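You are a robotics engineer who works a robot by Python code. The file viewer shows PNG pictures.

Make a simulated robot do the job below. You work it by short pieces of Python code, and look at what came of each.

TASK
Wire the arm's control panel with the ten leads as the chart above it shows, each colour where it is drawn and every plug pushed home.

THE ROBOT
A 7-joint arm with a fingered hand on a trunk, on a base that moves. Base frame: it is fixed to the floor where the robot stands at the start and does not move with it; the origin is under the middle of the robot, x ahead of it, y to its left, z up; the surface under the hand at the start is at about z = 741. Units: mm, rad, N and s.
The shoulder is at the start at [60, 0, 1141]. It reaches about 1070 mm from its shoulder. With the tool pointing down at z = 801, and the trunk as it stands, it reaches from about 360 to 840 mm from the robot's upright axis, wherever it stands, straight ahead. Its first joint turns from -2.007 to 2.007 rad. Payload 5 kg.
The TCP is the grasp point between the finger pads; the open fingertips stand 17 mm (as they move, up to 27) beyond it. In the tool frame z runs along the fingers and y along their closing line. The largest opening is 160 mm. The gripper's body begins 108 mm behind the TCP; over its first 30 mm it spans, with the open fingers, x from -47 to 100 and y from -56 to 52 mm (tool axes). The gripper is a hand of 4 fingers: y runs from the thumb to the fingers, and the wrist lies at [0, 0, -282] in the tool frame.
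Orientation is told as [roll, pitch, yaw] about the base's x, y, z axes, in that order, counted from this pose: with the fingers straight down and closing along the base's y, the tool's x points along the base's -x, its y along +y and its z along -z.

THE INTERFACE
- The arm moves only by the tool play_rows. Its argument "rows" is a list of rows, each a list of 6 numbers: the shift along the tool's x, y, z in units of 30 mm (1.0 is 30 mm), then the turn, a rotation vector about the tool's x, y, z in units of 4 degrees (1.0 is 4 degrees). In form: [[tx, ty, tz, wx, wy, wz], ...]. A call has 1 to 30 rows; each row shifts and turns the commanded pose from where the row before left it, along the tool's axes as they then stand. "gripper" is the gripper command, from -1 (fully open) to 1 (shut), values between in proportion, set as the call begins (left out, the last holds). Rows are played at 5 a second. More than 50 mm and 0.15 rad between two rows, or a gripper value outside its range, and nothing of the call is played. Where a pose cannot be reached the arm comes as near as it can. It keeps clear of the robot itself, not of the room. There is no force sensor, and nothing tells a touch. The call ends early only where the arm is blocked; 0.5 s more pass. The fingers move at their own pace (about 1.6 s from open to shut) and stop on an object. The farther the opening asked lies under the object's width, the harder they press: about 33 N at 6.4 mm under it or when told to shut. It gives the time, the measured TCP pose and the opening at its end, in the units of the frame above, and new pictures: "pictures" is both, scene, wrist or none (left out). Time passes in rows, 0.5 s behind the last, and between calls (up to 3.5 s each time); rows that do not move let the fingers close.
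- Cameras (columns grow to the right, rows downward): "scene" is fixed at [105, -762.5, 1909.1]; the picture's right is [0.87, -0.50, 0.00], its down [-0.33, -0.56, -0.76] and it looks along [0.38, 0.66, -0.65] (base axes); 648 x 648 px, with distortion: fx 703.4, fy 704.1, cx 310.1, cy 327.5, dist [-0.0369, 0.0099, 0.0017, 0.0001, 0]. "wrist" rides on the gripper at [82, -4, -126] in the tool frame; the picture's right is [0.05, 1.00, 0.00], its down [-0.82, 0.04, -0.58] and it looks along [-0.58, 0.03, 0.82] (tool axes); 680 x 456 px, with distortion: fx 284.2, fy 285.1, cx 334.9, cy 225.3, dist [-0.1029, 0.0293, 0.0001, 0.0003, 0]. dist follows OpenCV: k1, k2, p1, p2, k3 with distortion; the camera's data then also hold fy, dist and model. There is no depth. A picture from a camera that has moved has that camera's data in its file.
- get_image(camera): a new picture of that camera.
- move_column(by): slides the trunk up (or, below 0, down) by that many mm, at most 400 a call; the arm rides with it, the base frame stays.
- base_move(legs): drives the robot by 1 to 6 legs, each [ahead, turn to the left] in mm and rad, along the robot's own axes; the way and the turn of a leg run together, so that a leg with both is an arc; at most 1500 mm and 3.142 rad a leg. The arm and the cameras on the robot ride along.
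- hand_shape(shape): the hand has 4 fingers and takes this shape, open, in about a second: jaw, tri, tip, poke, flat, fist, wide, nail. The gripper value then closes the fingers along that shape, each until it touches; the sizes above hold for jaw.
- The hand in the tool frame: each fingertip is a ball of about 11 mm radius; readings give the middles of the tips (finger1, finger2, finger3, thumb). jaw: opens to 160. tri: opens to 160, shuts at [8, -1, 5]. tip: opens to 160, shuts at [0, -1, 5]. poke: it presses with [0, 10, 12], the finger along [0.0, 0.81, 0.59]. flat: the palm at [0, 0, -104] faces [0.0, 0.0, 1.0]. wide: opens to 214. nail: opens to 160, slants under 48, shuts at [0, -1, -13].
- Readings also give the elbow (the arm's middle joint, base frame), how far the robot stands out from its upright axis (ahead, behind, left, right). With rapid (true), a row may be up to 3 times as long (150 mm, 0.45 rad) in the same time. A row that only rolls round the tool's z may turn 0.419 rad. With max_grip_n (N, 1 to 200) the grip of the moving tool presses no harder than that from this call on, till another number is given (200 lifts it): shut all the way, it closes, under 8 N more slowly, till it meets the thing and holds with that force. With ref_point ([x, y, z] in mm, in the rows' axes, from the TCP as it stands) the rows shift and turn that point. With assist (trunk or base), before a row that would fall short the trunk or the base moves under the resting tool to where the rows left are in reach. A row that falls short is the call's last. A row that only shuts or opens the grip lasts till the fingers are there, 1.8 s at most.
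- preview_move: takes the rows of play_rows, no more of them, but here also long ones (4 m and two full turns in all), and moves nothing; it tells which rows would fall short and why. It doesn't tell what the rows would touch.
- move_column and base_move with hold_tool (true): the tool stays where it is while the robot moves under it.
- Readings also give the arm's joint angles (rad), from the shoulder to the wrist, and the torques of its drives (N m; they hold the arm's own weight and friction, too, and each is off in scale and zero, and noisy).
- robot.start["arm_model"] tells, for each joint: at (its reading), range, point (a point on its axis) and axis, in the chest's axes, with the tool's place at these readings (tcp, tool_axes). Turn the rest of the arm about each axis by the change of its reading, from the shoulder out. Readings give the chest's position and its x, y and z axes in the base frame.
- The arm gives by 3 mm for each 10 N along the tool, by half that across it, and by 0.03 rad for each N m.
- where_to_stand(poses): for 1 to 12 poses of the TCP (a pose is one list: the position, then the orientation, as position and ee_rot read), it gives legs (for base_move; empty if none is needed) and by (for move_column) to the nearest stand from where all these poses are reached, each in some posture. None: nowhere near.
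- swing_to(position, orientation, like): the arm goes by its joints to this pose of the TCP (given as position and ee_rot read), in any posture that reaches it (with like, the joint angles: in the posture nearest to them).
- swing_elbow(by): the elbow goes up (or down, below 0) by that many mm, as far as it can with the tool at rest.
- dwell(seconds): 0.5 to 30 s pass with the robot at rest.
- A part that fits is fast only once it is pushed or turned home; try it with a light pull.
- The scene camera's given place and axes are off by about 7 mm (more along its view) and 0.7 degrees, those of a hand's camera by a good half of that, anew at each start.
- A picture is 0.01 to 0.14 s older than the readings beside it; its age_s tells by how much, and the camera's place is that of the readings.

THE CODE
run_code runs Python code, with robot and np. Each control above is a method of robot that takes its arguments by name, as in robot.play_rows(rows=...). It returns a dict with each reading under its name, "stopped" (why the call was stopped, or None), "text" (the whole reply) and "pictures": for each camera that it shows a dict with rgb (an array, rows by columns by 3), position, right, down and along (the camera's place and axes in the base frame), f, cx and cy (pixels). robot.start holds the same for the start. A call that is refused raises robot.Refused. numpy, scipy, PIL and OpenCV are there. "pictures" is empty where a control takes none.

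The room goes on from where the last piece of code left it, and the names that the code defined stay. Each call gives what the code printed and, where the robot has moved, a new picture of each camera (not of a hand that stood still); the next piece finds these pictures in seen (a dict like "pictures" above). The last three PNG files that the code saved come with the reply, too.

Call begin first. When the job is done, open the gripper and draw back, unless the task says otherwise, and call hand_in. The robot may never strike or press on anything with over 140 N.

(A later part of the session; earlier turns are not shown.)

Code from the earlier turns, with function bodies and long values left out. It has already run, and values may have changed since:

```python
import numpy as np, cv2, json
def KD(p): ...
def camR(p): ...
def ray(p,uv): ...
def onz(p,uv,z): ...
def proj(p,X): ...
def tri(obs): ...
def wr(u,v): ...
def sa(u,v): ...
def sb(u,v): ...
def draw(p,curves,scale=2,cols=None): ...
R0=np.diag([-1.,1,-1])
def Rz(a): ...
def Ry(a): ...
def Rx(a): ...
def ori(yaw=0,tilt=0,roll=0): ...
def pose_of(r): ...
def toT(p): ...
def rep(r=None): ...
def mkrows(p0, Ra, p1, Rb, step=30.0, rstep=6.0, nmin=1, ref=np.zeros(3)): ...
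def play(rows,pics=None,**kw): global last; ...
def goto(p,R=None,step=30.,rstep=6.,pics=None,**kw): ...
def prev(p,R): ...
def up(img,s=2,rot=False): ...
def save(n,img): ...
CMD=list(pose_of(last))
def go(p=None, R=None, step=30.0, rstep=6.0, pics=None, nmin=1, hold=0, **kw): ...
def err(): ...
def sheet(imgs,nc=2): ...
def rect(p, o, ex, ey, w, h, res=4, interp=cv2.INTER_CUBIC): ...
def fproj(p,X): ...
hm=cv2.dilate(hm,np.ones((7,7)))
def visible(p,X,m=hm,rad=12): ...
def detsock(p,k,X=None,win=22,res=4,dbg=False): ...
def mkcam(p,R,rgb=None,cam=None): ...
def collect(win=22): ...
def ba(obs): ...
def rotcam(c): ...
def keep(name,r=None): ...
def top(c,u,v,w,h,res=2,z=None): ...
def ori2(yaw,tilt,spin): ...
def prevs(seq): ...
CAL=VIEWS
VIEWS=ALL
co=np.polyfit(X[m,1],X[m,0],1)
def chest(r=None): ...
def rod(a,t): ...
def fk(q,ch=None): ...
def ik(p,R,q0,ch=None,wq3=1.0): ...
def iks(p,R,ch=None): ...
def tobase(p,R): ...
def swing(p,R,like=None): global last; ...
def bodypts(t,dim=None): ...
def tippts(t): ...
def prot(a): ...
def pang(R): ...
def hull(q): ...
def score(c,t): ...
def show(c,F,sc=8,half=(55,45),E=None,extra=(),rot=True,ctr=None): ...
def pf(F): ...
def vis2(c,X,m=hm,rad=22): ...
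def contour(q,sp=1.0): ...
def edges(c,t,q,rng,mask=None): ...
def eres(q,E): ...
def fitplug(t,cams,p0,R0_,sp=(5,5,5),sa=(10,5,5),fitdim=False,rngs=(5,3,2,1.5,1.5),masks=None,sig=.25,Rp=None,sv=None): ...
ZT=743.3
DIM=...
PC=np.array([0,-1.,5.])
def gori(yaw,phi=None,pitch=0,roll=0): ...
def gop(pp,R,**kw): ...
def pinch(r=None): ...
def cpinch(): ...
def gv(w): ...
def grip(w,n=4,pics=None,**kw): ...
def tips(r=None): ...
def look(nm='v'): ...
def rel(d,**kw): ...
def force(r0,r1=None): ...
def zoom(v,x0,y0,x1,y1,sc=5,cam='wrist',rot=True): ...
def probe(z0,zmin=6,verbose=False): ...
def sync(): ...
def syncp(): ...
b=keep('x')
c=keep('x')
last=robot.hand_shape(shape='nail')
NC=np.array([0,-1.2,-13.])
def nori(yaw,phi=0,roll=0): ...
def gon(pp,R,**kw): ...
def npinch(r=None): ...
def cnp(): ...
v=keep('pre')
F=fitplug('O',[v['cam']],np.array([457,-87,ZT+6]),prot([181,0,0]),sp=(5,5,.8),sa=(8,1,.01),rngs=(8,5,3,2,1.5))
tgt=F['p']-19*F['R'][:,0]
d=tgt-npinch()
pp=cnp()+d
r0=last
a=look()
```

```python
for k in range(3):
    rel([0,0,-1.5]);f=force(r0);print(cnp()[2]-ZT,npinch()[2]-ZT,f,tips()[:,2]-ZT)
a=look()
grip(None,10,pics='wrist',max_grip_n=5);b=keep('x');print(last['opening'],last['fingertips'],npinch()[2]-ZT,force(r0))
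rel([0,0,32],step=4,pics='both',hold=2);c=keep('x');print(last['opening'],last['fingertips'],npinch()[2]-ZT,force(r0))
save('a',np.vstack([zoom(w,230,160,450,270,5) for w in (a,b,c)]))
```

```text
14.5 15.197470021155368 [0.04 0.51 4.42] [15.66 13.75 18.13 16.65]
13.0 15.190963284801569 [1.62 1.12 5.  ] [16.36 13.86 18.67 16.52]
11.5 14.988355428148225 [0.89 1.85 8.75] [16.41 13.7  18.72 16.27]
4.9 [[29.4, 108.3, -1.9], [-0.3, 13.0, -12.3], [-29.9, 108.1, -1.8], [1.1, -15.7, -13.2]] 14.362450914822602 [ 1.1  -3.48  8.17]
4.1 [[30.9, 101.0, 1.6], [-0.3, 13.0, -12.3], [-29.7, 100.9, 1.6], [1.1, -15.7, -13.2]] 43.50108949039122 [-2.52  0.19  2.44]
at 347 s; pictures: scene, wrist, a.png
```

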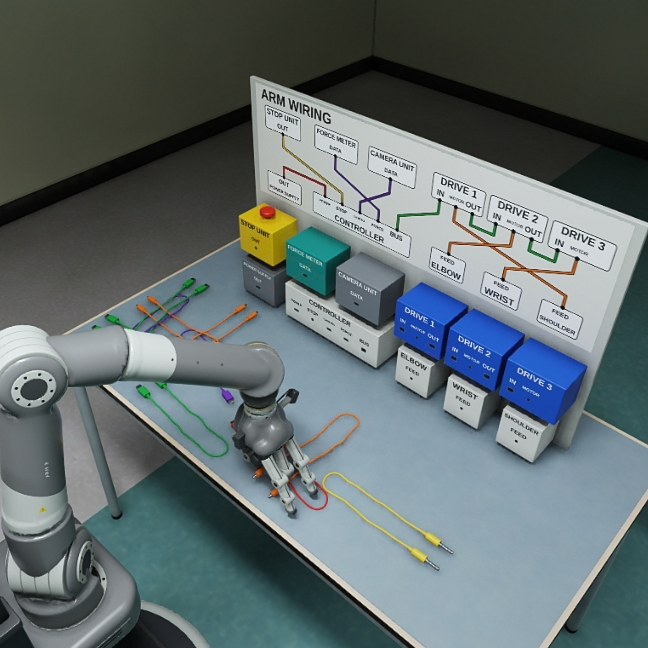

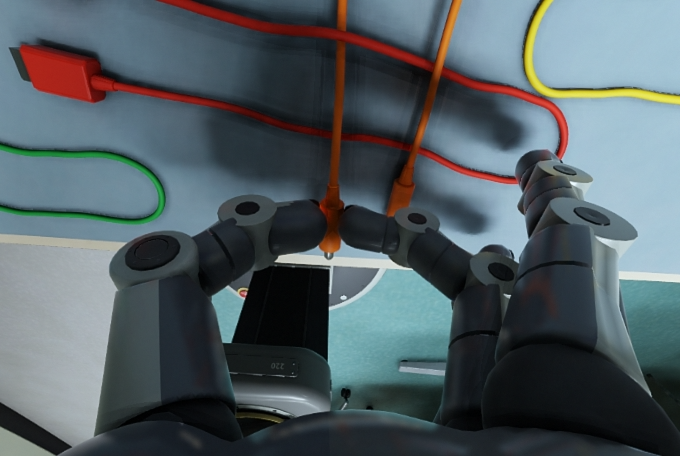

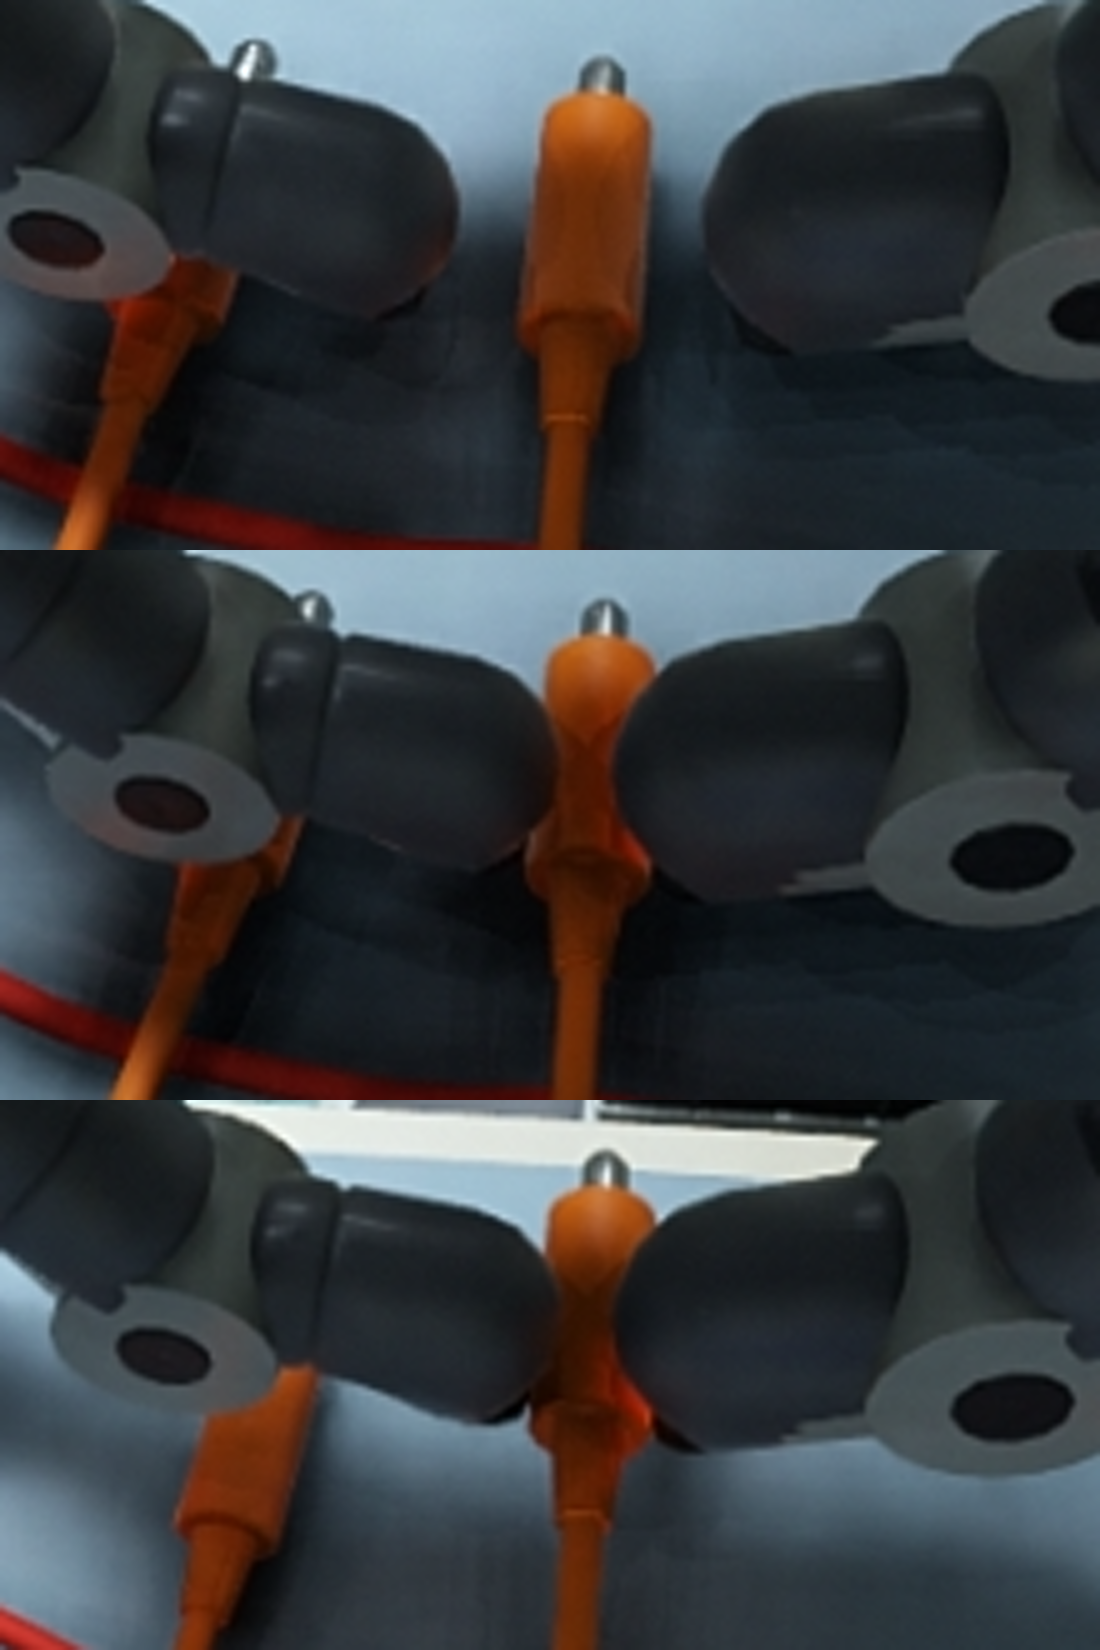

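```python
def fori(yaw,phi=65,pitch=0,roll=0,al=-3.2):
    # flipped hand: camera above, spare fingers to the plug's right
    return prot([yaw,pitch,roll])@Ry(-phi)@Rz(180)@R0@Rx(al)
print(fori(0), chest()[0])
for cz in (1000,1140,1280):
    ch=chest();ch=(np.r_[ch[0][:2],cz],ch[1]);print('chest',cz)
    for nm,p,y in [('SHO',[850,-424,795],0),('ELB',[850,-154,795],0),('CF',[850,40,795],0),('PS',[850,345,795],0),('D3',[850,-424,918],0),('D1',[850,-114,918],0),('STOP',[850,345,918],0),('e-400',[440,-400,755],-80),('e-150',[440,-150,755],-80),('e100',[440,100,755],-80),('e300',[440,300,755],-80)]:
        print(nm,[np.round(q,2).tolist() for q in iks(p,fori(y),ch) if abs(q[2])<.3])
```

```text
[[ 0.42 -0.05  0.9 ]
 [-0.   -1.   -0.06]
 [ 0.91  0.02 -0.42]] [ -0.35   0.21 840.2 ]
chest 1000
SHO [[0.66, 1.07, 0.0, 1.25, 1.78, 0.67, -0.92], [0.66, 1.07, 0.0, 1.25, -1.02, -0.67, 2.57]]
ELB [[0.26, 0.84, 0.0, 1.75, -0.13, -0.7, 1.9], [0.26, 0.84, 0.0, 1.75, 2.65, 0.7, -1.6]]
CF [[-0.09, 0.82, 0.0, 1.81, 0.44, -0.73, 1.59]]
PS [[-0.58, 1.01, -0.0, 1.38, -2.17, 0.75, -2.56], [-0.58, 1.01, 0.0, 1.38, 1.36, -0.75, 0.97]]
D3 [[0.66, 0.88, 0.0, 1.27, 1.52, 0.62, -0.59], [0.66, 0.88, 0.0, 1.27, -1.3, -0.62, 2.87]]
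D1 [[0.19, 0.59, 0.0, 1.8, -0.17, -0.46, 1.87], [0.19, 0.59, 0.0, 1.8, 2.74, 0.46, -1.5]]
STOP [[-0.58, 0.81, -0.0, 1.41, -1.91, 0.69, -2.84], [-0.58, 0.81, -0.0, 1.41, 1.58, -0.69, 0.66]]
e-400 [[0.41, 0.74, -0.0, 2.27, -2.37, 1.27, -2.08], [0.41, 0.74, -0.0, 2.27, 1.47, -1.27, 1.77]]
e-150 [[-0.27, 0.73, 0.0, 2.31, -1.74, 1.36, -2.09], [-0.27, 0.73, -0.0, 2.31, 2.17, -1.36, 1.82]]
e100 [[-0.78, 0.85, 0.0, 1.91, -1.3, 1.66, -2.39], [-0.78, 0.85, 0.0, 1.91, 2.84, -1.66, 1.75]]
e300 [[-0.99, 1.1, 0.0, 1.31, -1.36, 2.15, -2.78]]
chest 1140
SHO [[0.66, 1.35, 0.0, 1.07, 1.91, 0.72, -1.11], [0.66, 1.35, 0.0, 1.07, -0.86, -0.72, 2.41]]
ELB [[0.26, 1.15, 0.0, 1.61, -0.02, -0.88, 1.88], [0.26, 1.15, -0.0, 1.61, 2.65, 0.88, -1.73]]
CF [[-0.09, 1.13, 0.0, 1.66, 0.45, -0.92, 1.71]]
PS [[-0.58, 1.29, -0.0, 1.22, -2.33, 0.82, -2.4], [-0.58, 1.29, 0.0, 1.22, 1.24, -0.82, 1.17]]
D3 [[0.66, 1.1, 0.0, 1.24, 1.8, 0.68, -0.95], [0.66, 1.1, 0.0, 1.24, -0.99, -0.67, 2.54]]
D1 [[0.19, 0.86, 0.0, 1.77, 0.01, -0.74, 1.83], [0.19, 0.86, -0.0, 1.77, 2.76, 0.74, -1.69]]
STOP [[-0.58, 1.04, -0.0, 1.37, -2.2, 0.76, -2.53], [-0.58, 1.04, 0.0, 1.37, 1.34, -0.76, 1.01]]
e-400 [[0.41, 1.13, -0.0, 2.07, -2.5, 1.38, -1.93], [0.41, 1.13, 0.0, 2.07, 1.43, -1.38, 2.0]]
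e-150 [[-0.27, 1.13, -0.0, 2.11, -1.82, 1.32, -1.86], [-0.27, 1.13, -0.0, 2.11, 2.07, -1.32, 2.03]]
e100 [[-0.78, 1.19, 0.0, 1.73, -1.28, 1.52, -2.22], [-0.78, 1.19, 0.0, 1.73, 2.75, -1.52, 1.81]]
e300 [[-0.99, 1.41, 0.0, 1.09, -1.29, 2.03, -2.67]]
chest 1280
SHO [[0.66, 1.76, 0.0, 0.62, 1.85, 0.7, -1.02], [0.66, 1.76, 0.0, 0.62, -0.93, -0.7, 2.48]]
ELB [[0.26, 1.49, 0.0, 1.33, 0.01, -0.95, 1.88], [0.26, 1.49, 0.0, 1.33, 2.65, 0.95, -1.76]]
CF [[-0.09, 1.47, 0.0, 1.38, 0.46, -1.0, 1.75]]
PS [[-0.58, 1.65, -0.0, 0.86, -2.33, 0.82, -2.4], [-0.58, 1.65, 0.0, 0.86, 1.24, -0.81, 1.17]]
D3 [[0.66, 1.39, 0.0, 1.04, 1.91, 0.73, -1.12], [0.66, 1.39, 0.0, 1.04, -0.85, -0.73, 2.4]]
D1 [[0.19, 1.18, 0.0, 1.61, 0.09, -0.92, 1.85], [0.19, 1.18, -0.0, 1.61, 2.74, 0.92, -1.78]]
STOP [[-0.58, 1.33, -0.0, 1.19, -2.34, 0.82, -2.39], [-0.58, 1.33, 0.0, 1.19, 1.23, -0.82, 1.18]]
e-400 [[0.41, 1.5, -0.0, 1.76, -2.53, 1.42, -1.89], [0.41, 1.5, 0.0, 1.76, 1.42, -1.42, 2.06]]
e-150 [[-0.27, 1.5, -0.0, 1.8, -1.84, 1.31, -1.79], [-0.27, 1.5, -0.0, 1.8, 2.04, -1.31, 2.08]]
e100 [[-0.78, 1.54, 0.0, 1.42, -1.27, 1.49, -2.18], [-0.78, 1.54, 0.0, 1.42, 2.73, -1.49, 1.83]]
e300 [[-0.99, 1.84, -0.0, 0.56, -1.36, 2.15, -2.79], [-1.05, 1.85, -0.18, 0.56, -2.84, -2.11, 1.77]]
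at 347 s; pictures: none, as the robot has not moved
```

```python
def down_to(zmeas,pf_=npinch,step=3,hold=1,**kw):
    return rel([0,0,zmeas-(pf_()[2]-ZT)],step=step,hold=hold,**kw)
syncp()
gon([470,-45,ZT+40],nori(165),step=10)
down_to(15.5);grip(24,5,max_grip_n=200);rel([0,0,35],step=8,hold=1);syncp()
def nail_pick(t,xy,yaw,flip=False,at=-17,zc=13.0,fmax=5,lift=30,lookz=50):
    a=np.radians(yaw);c=np.array(xy)+at*np.array([np.cos(a),np.sin(a)])
    ty=yaw+(180 if flip else 0)
    gon([c[0],c[1],ZT+lookz],nori(ty),pics='wrist',hold=2,gripper=gv(DIM[t][1]+12),max_grip_n=200);v=keep('pre')
    F=fitplug(t,[v['cam']],np.r_[xy,ZT+DIM[t][2]/2],prot([yaw,0,0]),sp=(6,6,.8),sa=(10,1,.01),rngs=(10,7,5,3,2,1.5));pf(F)
    im0=show(v['cam'],F,4,E=F['E'][0])
    if F['inl']<60: save('a',im0);raise RuntimeError('poor fit')
    tgt=F['p']+at*F['R'][:,0];d=tgt-npinch();d[2]=0
    pp=cnp()+d;pp[2]=cnp()[2]-(npinch()[2]-ZT)+24;gon(pp,nori(pang(F['R'])[0]+(180 if flip else 0)),step=10,hold=1);r0=last
    down_to(zc,step=2.5,pics='wrist');a=keep('x');print('down',npinch()[2]-ZT,force(r0))
    grip(None,10,max_grip_n=fmax);print('shut',last['opening'])
    rel([0,0,lift],step=5,pics='both',hold=1);c=keep('x');print('up',last['opening'],npinch()[2]-ZT);syncp()
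    save('a',np.hstack([im0]+[zoom(w,280,180,390,270,4) for w in (a,c)]))
    return F
F=nail_pick('O',(457,-127),177)
```

```text
O p [ 455.51 -122.15  749.07] ang [178.     0.35   0.  ] dim [27.9 12.  12.   0.7] n 113 113 mad 0.17 sd [0.31 0.08 0.48 0.26 0.9  0.01]
down 12.806803370766374 [-1.29  0.52  1.9 ]
shut 3.8
up 3.8 42.7078472879374
at 363 s; pictures: scene, wrist, a.png
```

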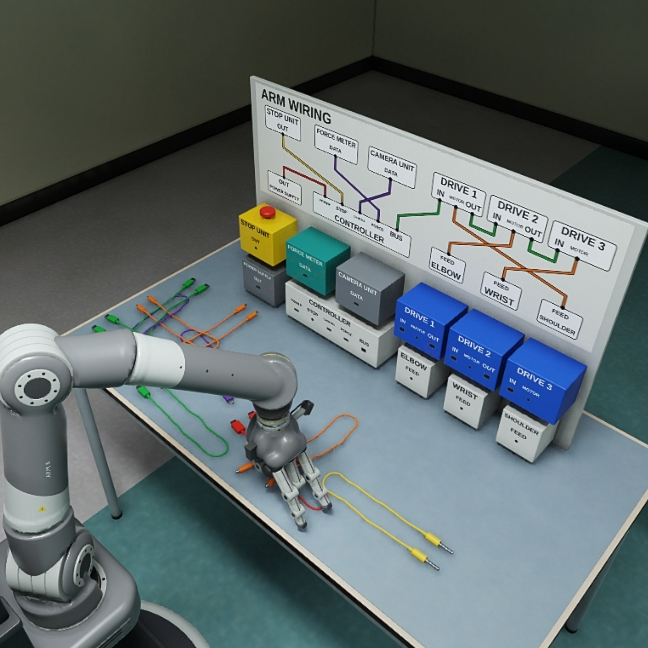

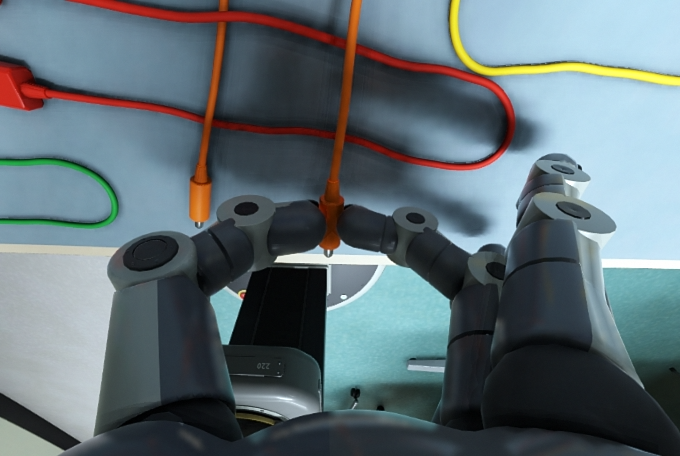

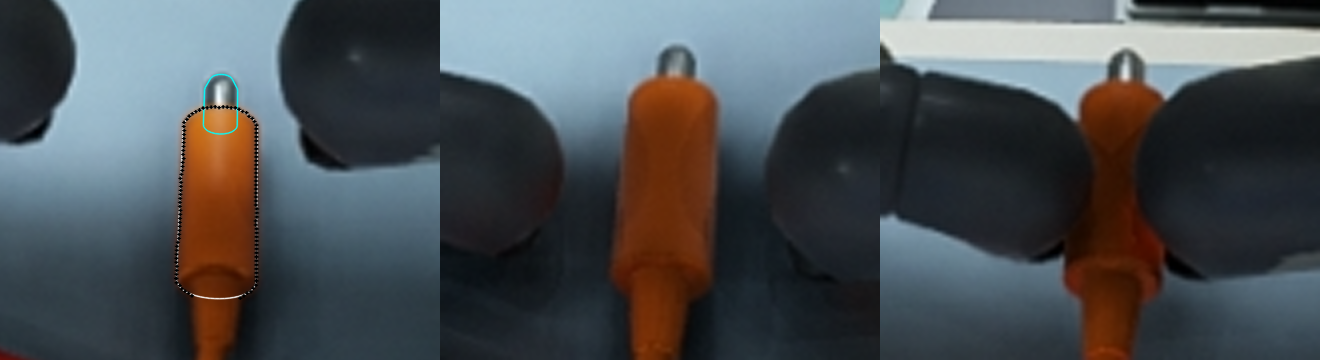

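```python
c=VIEWS[-1]['cam'];print(onz(c,[(20,256),(90,257),(420,266),(670,272)],ZT))
gon([460,-220,ZT+50],nori(225),step=15);gon([440,-340,ZT+35],nori(275),step=15,pics='both',hold=1);a=keep('x');print(*err(),last['joint angles'],last['opening'])
down_to(14.0);grip(24,5,max_grip_n=200,pics='wrist');b=keep('x');rel([0,0,40],step=8,hold=1,pics='both');v=keep('x');syncp()
F=fitplug('O',[v['cam']],np.array([441,-357,ZT+6]),prot([-85,0,0]),sp=(6,6,.8),sa=(10,1,.01),rngs=(10,7,5,3,2,1.5));pf(F)
save('a',np.hstack([zoom(w,280,130,390,270,4) for w in (a,b,v)]))
```

```text
[[ 405.42  128.84  743.3 ]
 [ 407.01   67.46  743.3 ]
 [ 407.92 -190.12  743.3 ]
 [ 404.27 -405.88  743.3 ]]
[-0.66  0.61 -0.4 ] [0.17 0.07 0.28] [0.166, 0.358, -0.7, 1.785, -0.099, 1.288, -1.396] 3.8
O p [ 430.01 -357.32  748.93] ang [-116.15   -0.13   -0.  ] dim [27.9 12.  12.   0.7] n 112 111 mad 0.04 sd [0.09 0.3  0.5  0.37 0.94 0.01]
at 373 s; pictures: scene, wrist, a.png
```

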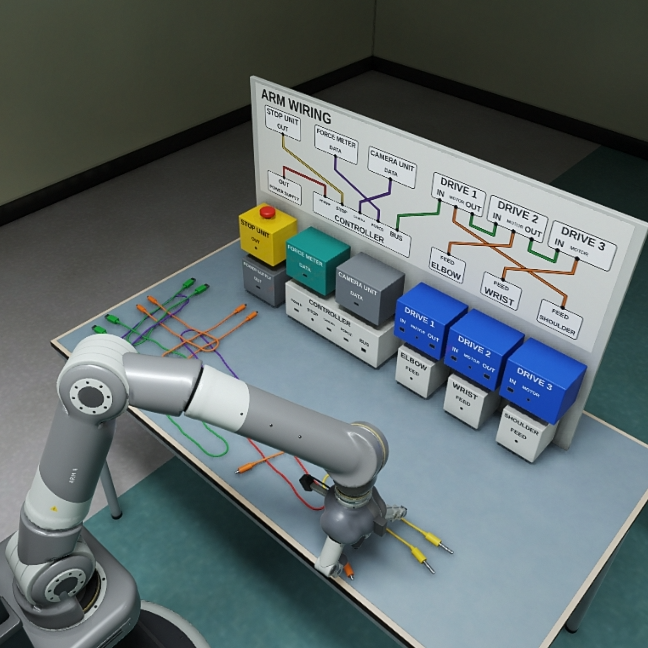

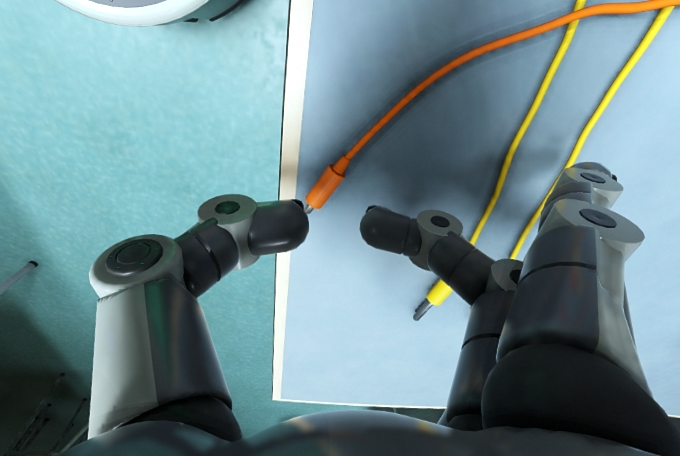

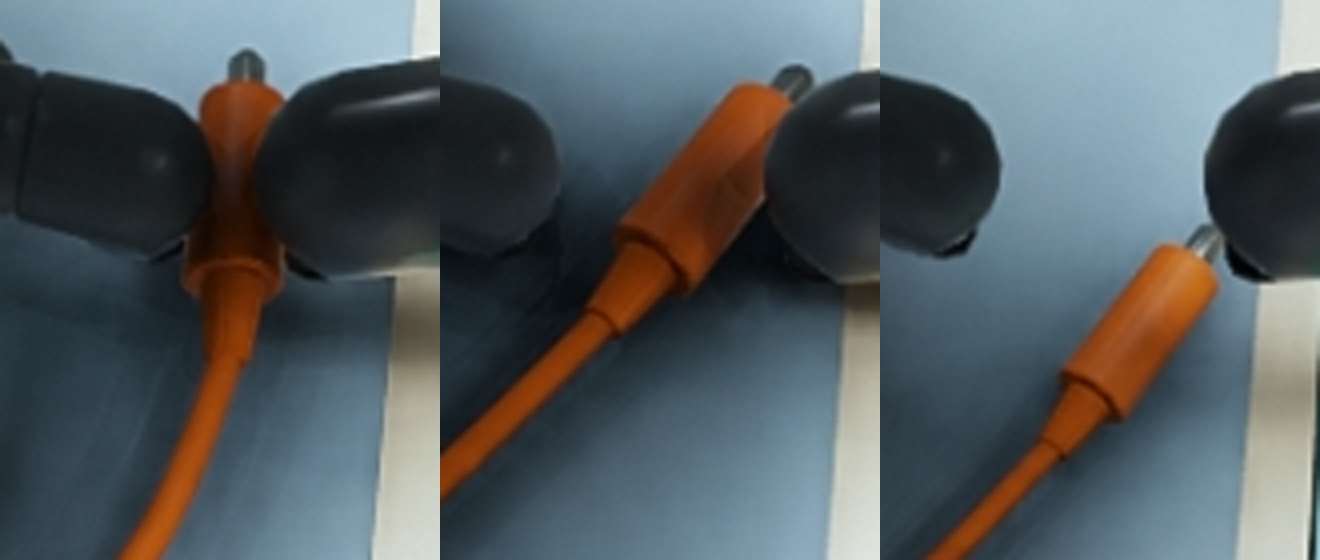

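```python
def column(z):
    global last
    d=z-last['chest position'][2]
    if abs(d)>3:
        last=robot.move_column(by=float(d),hold_tool=True);sync()
        if last['stopped']: print(last['stopped'])
rel([0,0,180]);last=robot.hand_shape(shape='tip');grip(26,5)
column(1040)
R=fori(-116,62);p=np.array([438,-340,900.])
qs=iks(p,R);print(qs)
q=[x for x in qs if x[5]<0 and abs(x[2])<.3][0]
swing(p,R,q);rep()
gop([438,-340,ZT+55],R,pics='both',hold=2);v=keep('pre');print(*err(),tips()-[0,0,ZT])
F=fitplug('O',[v['cam']],F['p'],F['R'],sp=(6,6,.8),sa=(10,1,.01),rngs=(10,7,5,3,2,1.5));pf(F)
save('a',show(v['cam'],F,5,E=F['E'][0],rot=False))
```

```text
[array([ 0.25,  0.62,  0.  ,  1.91, -1.54,  1.58, -2.67]), array([-0.64,  1.17, -1.26,  1.91, -0.26,  1.01,  2.98]), array([ 0.25,  0.62, -0.  ,  1.91,  2.54, -1.58,  1.4 ]), array([-0.65,  1.19, -1.27,  1.91, -2.84, -1.01,  0.36])]
t=389 p [ 438.05 -340.63  899.7 ] yaw 61.4 tilt -61.9 roll 1.5 open 26.8 stop None q [0.232, 0.621, -0.026, 1.909, 2.538, -1.557, 1.386]
[0.38 0.2  0.83] [-0.18  0.15  0.02] [[ 329.85 -276.31   94.8 ]
 [ 416.6  -329.23   57.1 ]
 [ 343.69 -252.31   41.65]
 [ 460.63 -351.36   54.24]]
O p [ 429.06 -355.35  748.99] ang [-116.39   -0.25   -0.  ] dim [27.9 12.  12.   0.7] n 101 101 mad 0.02 sd [0.18 0.26 0.57 0.3  0.95 0.01]
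at 390 s; pictures: scene, wrist, a.png
```

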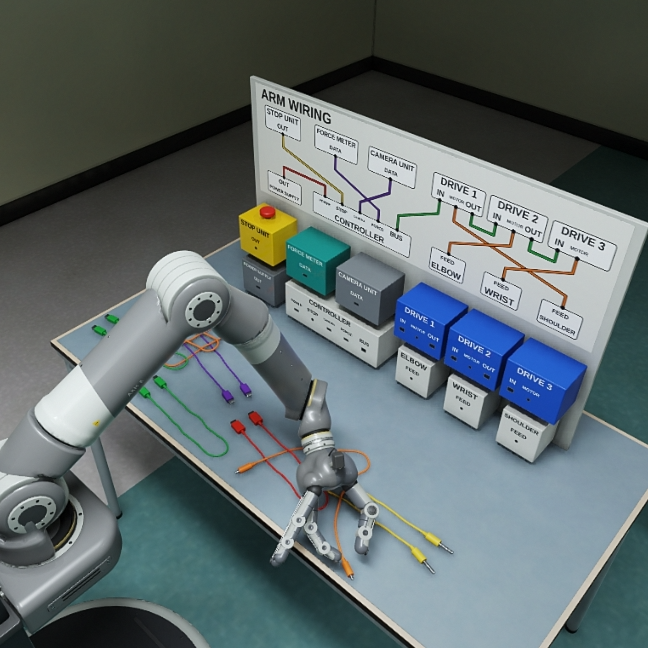

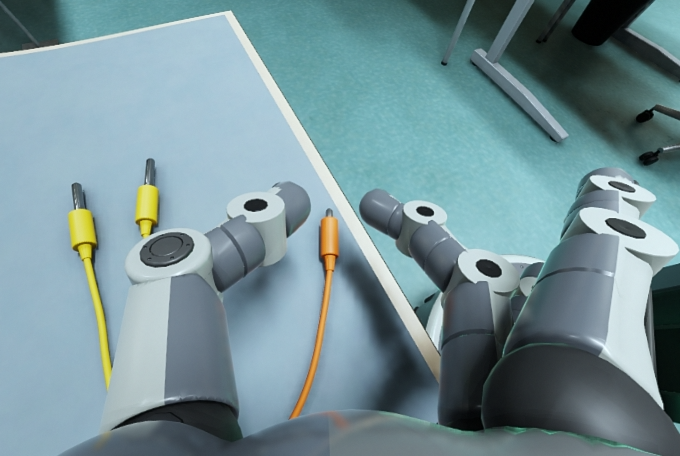

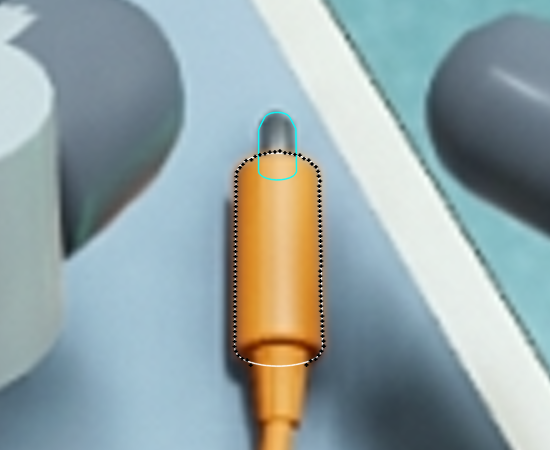

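```python
tgt=F['p']-19*F['R'][:,0];d=tgt-pinch();d[2]=0
pp=cpinch()+d;pp[2]=ZT+24;gop(pp,fori(pang(F['R'])[0],62,roll=3),step=10,hold=1);r0=last
for k in range(10):
    rel([0,0,-1.6]);f=force(r0);print('%.1f %.1f'%(cpinch()[2]-ZT,pinch()[2]-ZT),f,tips()[:,2]-ZT)
    if f[2]>2.5: break
a=look();save('a',zoom(a,200,150,480,290,5,rot=False));save('b',zoom(a,260,460,400,600,7,'scene'));print(last['fingertips'])
```

```text
22.4 22.2 [-0.11  0.45  0.13] [54.69 22.2   1.76 21.86]
20.8 20.7 [-0.3   0.86  0.37] [53.19 20.7   0.26 20.36]
19.2 20.3 [-0.14  0.36 -0.07] [52.9  20.31 -0.   19.93]
17.6 17.9 [ 0.06  0.39 -0.02] [50.31 17.87 -2.54 17.56]
16.0 16.7 [ 0.32 -0.33 -0.67] [49.16 16.67 -3.66 16.35]
14.4 14.8 [-0.05  0.01  0.14] [47.34 14.79 -5.54 14.44]
12.8 13.4 [-0.26  0.5   0.42] [45.94 13.39 -6.94 13.04]
11.2 10.1 [ 0.07 -0.02  0.42] [ 42.64  10.09 -10.24  11.32]
9.6 9.9 [-0.19 -0.08  2.48] [ 42.2    9.86 -10.7   11.17]
8.0 9.6 [ 0.4  -1.05  6.45] [ 41.26   9.45 -11.66  11.  ]
[[29.9, 125.7, -14.5], [1.1, 23.2, 5.8], [-30.0, 123.7, -14.3], [0.1, -24.5, 3.7]]
at 397 s; pictures: scene, wrist, a.png, b.png
```

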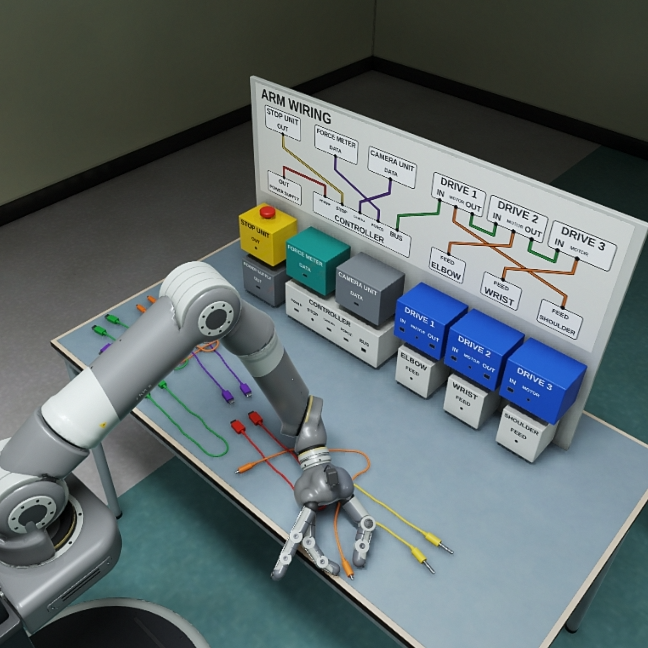

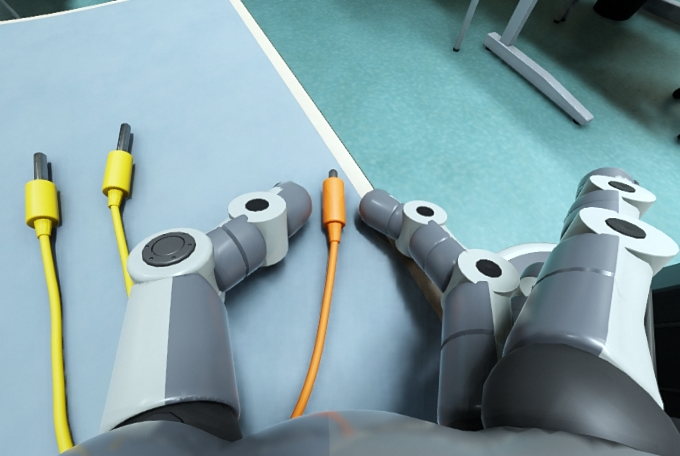

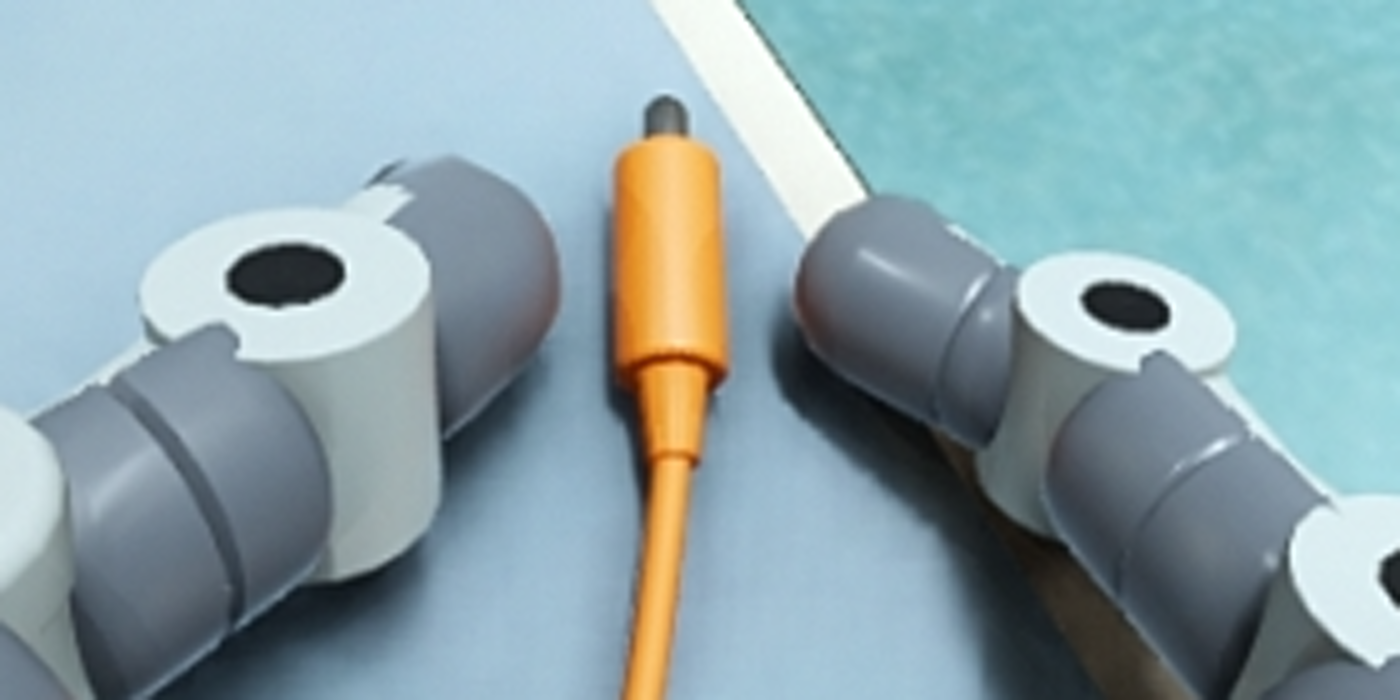

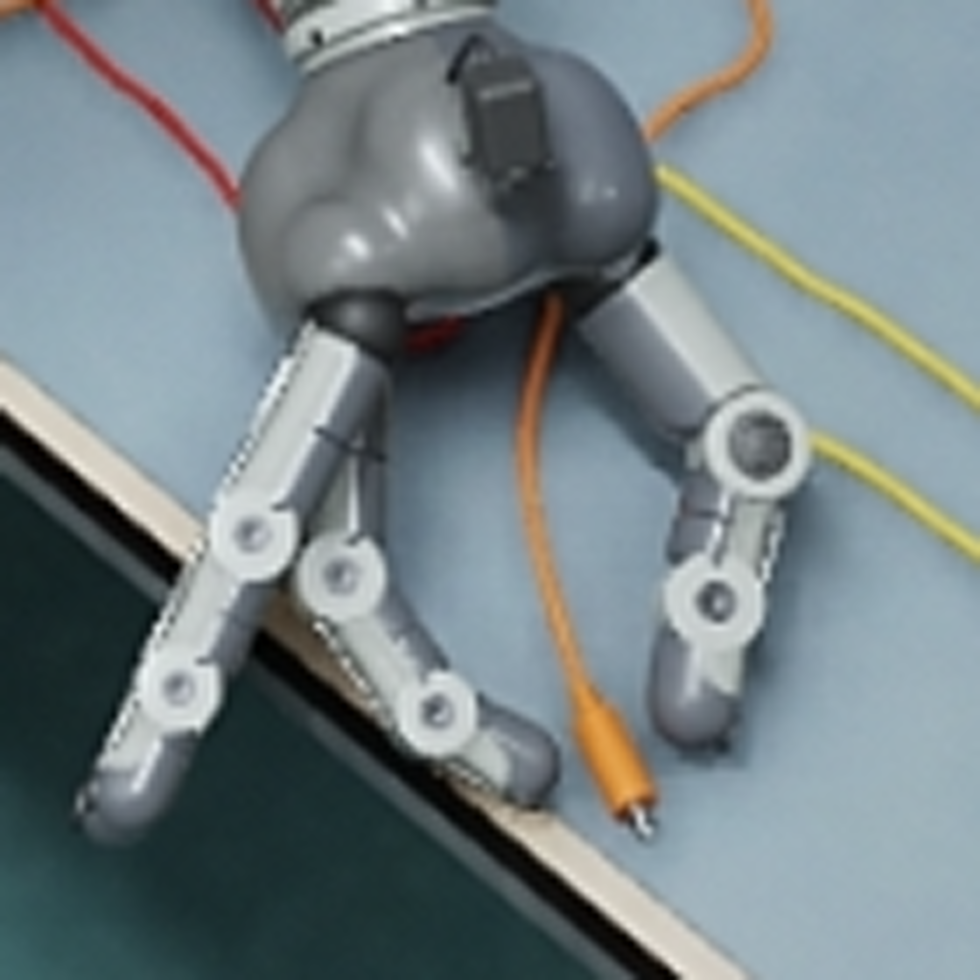

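```python
rel([0,0,1.0])
grip(None,8,pics='wrist',max_grip_n=8);b=keep('x');print(last['opening'],last['fingertips'],pinch()[2]-ZT,force(r0))
rel([0,0,30],step=4,pics='both',hold=2);c=keep('x');print(last['opening'],last['fingertips'],pinch()[2]-ZT,force(r0))
save('a',np.hstack([zoom(w,280,150,390,270,4,rot=False) for w in (a,b,c)]))
```

```text
4.4 [[30.1, 100.0, 3.1], [-0.7, 14.6, 7.3], [-30.0, 100.6, 1.6], [-0.3, -13.3, 4.7]] 12.090140277200817 [ 1.29 -1.59  5.06]
3.1 [[30.3, 106.9, -1.6], [0.3, 15.5, 7.0], [-29.9, 106.4, -1.9], [-0.3, -13.3, 4.7]] 38.57422133061607 [-0.9   1.25  1.66]
at 402 s; pictures: scene, wrist, a.png
```

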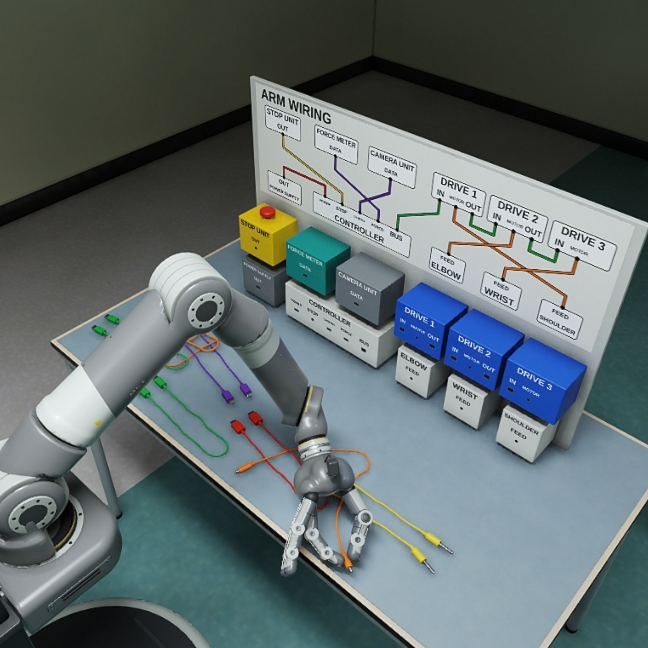

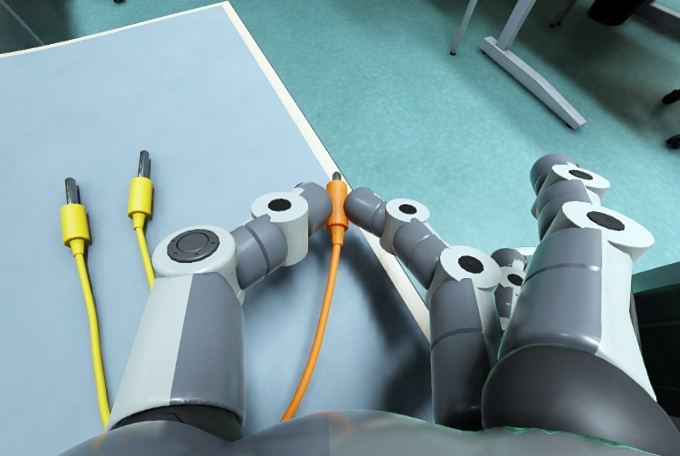

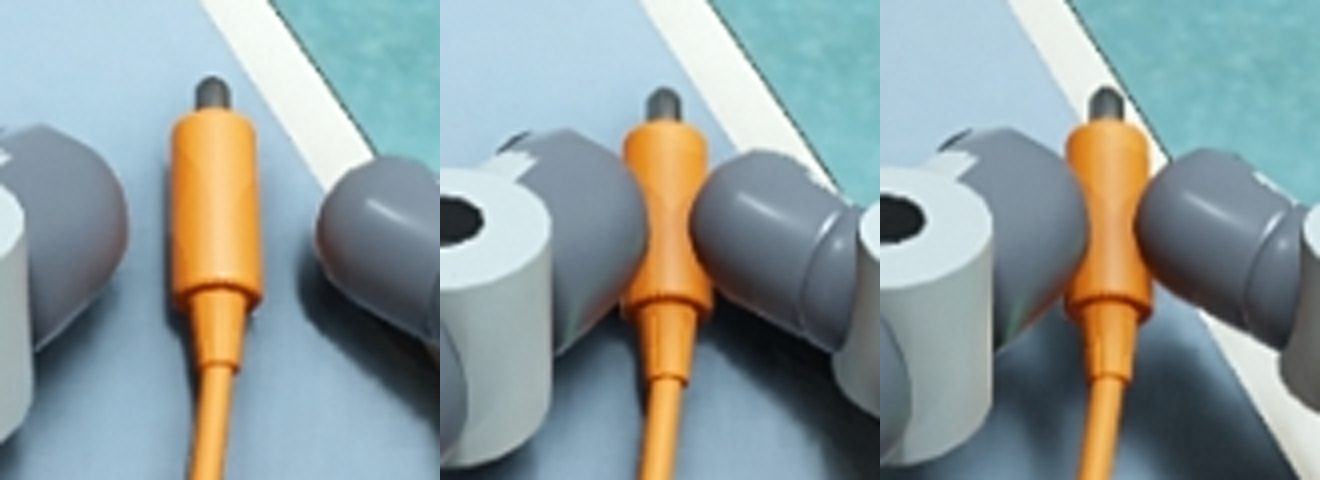

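```python
def tcam(v):
    if 'tcam' not in v: v['tcam']=mkcam(np.zeros(3),np.eye(3),v['wrist']['rgb'])
    return v['tcam']
def fmask(v,rads=(12.,14.5)):
    c=tcam(v);m=np.zeros((456,680),np.uint8);ft=np.array(v['r']['fingertips'])
    for P,r in zip((ft[1],ft[3]),rads):
        P=np.array([0,P[1],6. if P[1]>0 else 4.])
        q=fproj(c,P);cv2.circle(m,(int(round(q[0])),int(round(q[1]))),int(r*c['f']/np.linalg.norm(P-c['position'])),1,-1)
    return m
def inhand(v,t,p0,Rh,sp=(2,2,2),sa=(4,4,2),rngs=(5,3,2,1.5,1.5)):
    return fitplug(t,[tcam(v)],p0,Rh,sp=sp,sa=sa,rngs=rngs,masks=[fmask(v)],Rp=Rh)
def ph(H,Rg):
    # plug relative to pinch, in the grasp's level frame
    print('in hand: front',Rg@(H['p']-PC),'ang',pang(Rg@H['R']),'n',H['n'],H['inl'],'mad %.2f'%H['mad'],'sd',H['sd'][:6])
RG=fori(0,62,roll=3)
p0=a['R'].T@(F['p']-a['p']);Rh=a['R'].T@F['R']
Ha=inhand(a,'O',p0,Rh);ph(Ha,RG)
Hb=inhand(b,'O',p0,Rh);ph(Hb,RG)
H=inhand(c,'O',p0,Rh);ph(H,RG)
last=robot.dwell(seconds=10);d_=look();H2=inhand(d_,'O',p0,Rh);ph(H2,RG);print(last['opening'],last['fingertips'])
save('a',np.hstack([show(tcam(w),h,6,E=h['E'][0],rot=False) for w,h in ((c,H),(d_,H2))]))
```

```text
in hand: front [18.27 -0.74 -4.38] ang [-0.13 -2.82 -0.28] n 123 122 mad 0.04 sd [0.4  0.06 0.46 0.21 1.3  1.97]
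in hand: front [16.9  -2.38 -5.27] ang [-0.8  -2.11 -0.31] n 54 52 mad 0.15 sd [0.75 0.1  0.81 0.33 2.32 1.98]
in hand: front [17.48 -2.74 -5.76] ang [-1.23 -1.07 -0.41] n 58 56 mad 0.08 sd [0.73 0.1  0.77 0.32 2.37 1.97]
in hand: front [17.15 -2.72 -5.33] ang [-1.2  -1.07 -0.45] n 57 55 mad 0.16 sd [0.71 0.11 0.75 0.33 2.31 1.98]
3.1 [[30.3, 106.9, -1.6], [0.3, 15.5, 7.0], [-29.9, 106.4, -1.9], [-0.3, -13.3, 4.7]]
at 412 s; pictures: scene, wrist, a.png
```

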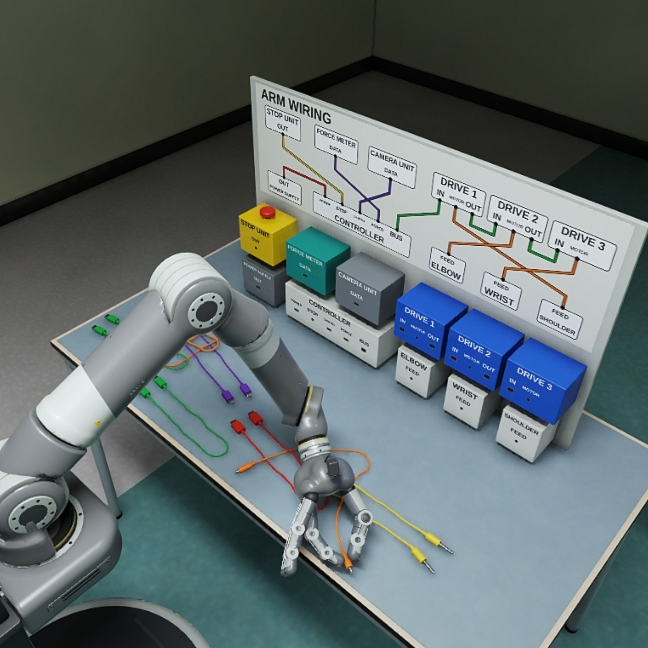

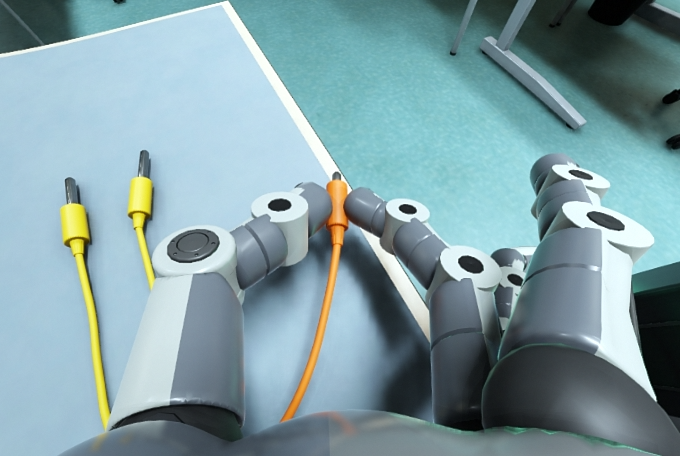

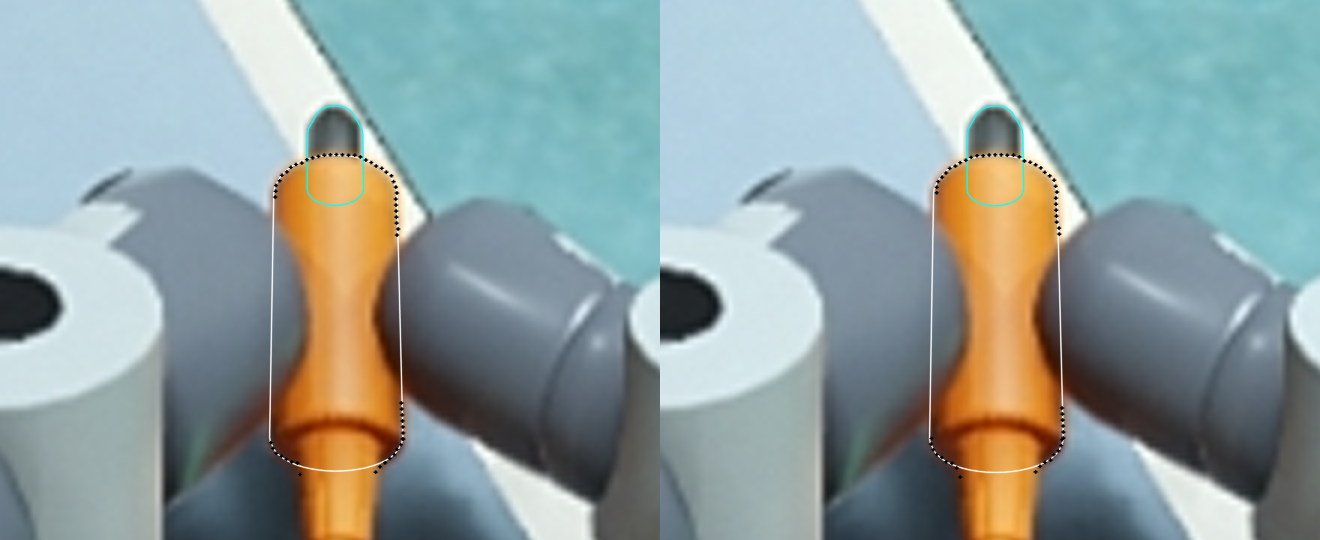

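```python
MR=4;MV0,MV1,MZ0,MZ1=410,-500,1000,750
vv=MV0-(np.arange((MV0-MV1)*MR)+.5)/MR;zz=MZ0-(np.arange((MZ0-MZ1)*MR)+.5)/MR
PX=np.stack(np.broadcast_arrays(np.polyval(co,vv)[None,:],vv[None,:],zz[:,None]),-1)
acc=np.zeros(PX.shape);ws=np.zeros(PX.shape[:2])
dist=cv2.distanceTransform(np.pad((1-hm)[1:-1,1:-1],1),cv2.DIST_L2,3)
for v in CAL:
    if v['name'][0] in 't' : continue
    c=v['cam'];q=fproj(c,PX).astype(np.float32);D=PX-c['position'];r=np.linalg.norm(D,axis=-1);cs=D[...,0]/r
    ca=(D@c['along'])/r
    w=np.clip(cv2.remap(dist,q[...,0],q[...,1],cv2.INTER_LINEAR)/25,0,1)**2*(200*np.sqrt(np.clip(cs,0,1))/r)**12*(ca>.55)
    acc+=w[...,None]*cv2.remap(np.ascontiguousarray(c['rgb']),q[...,0],q[...,1],cv2.INTER_CUBIC);ws+=w
MOS=(acc/np.maximum(ws,1e-12)[...,None]).astype(np.uint8)
save('a',cv2.resize(MOS,None,fx=.4,fy=.4,interpolation=cv2.INTER_AREA))
```

```text
at 412 s; pictures: a.png
```

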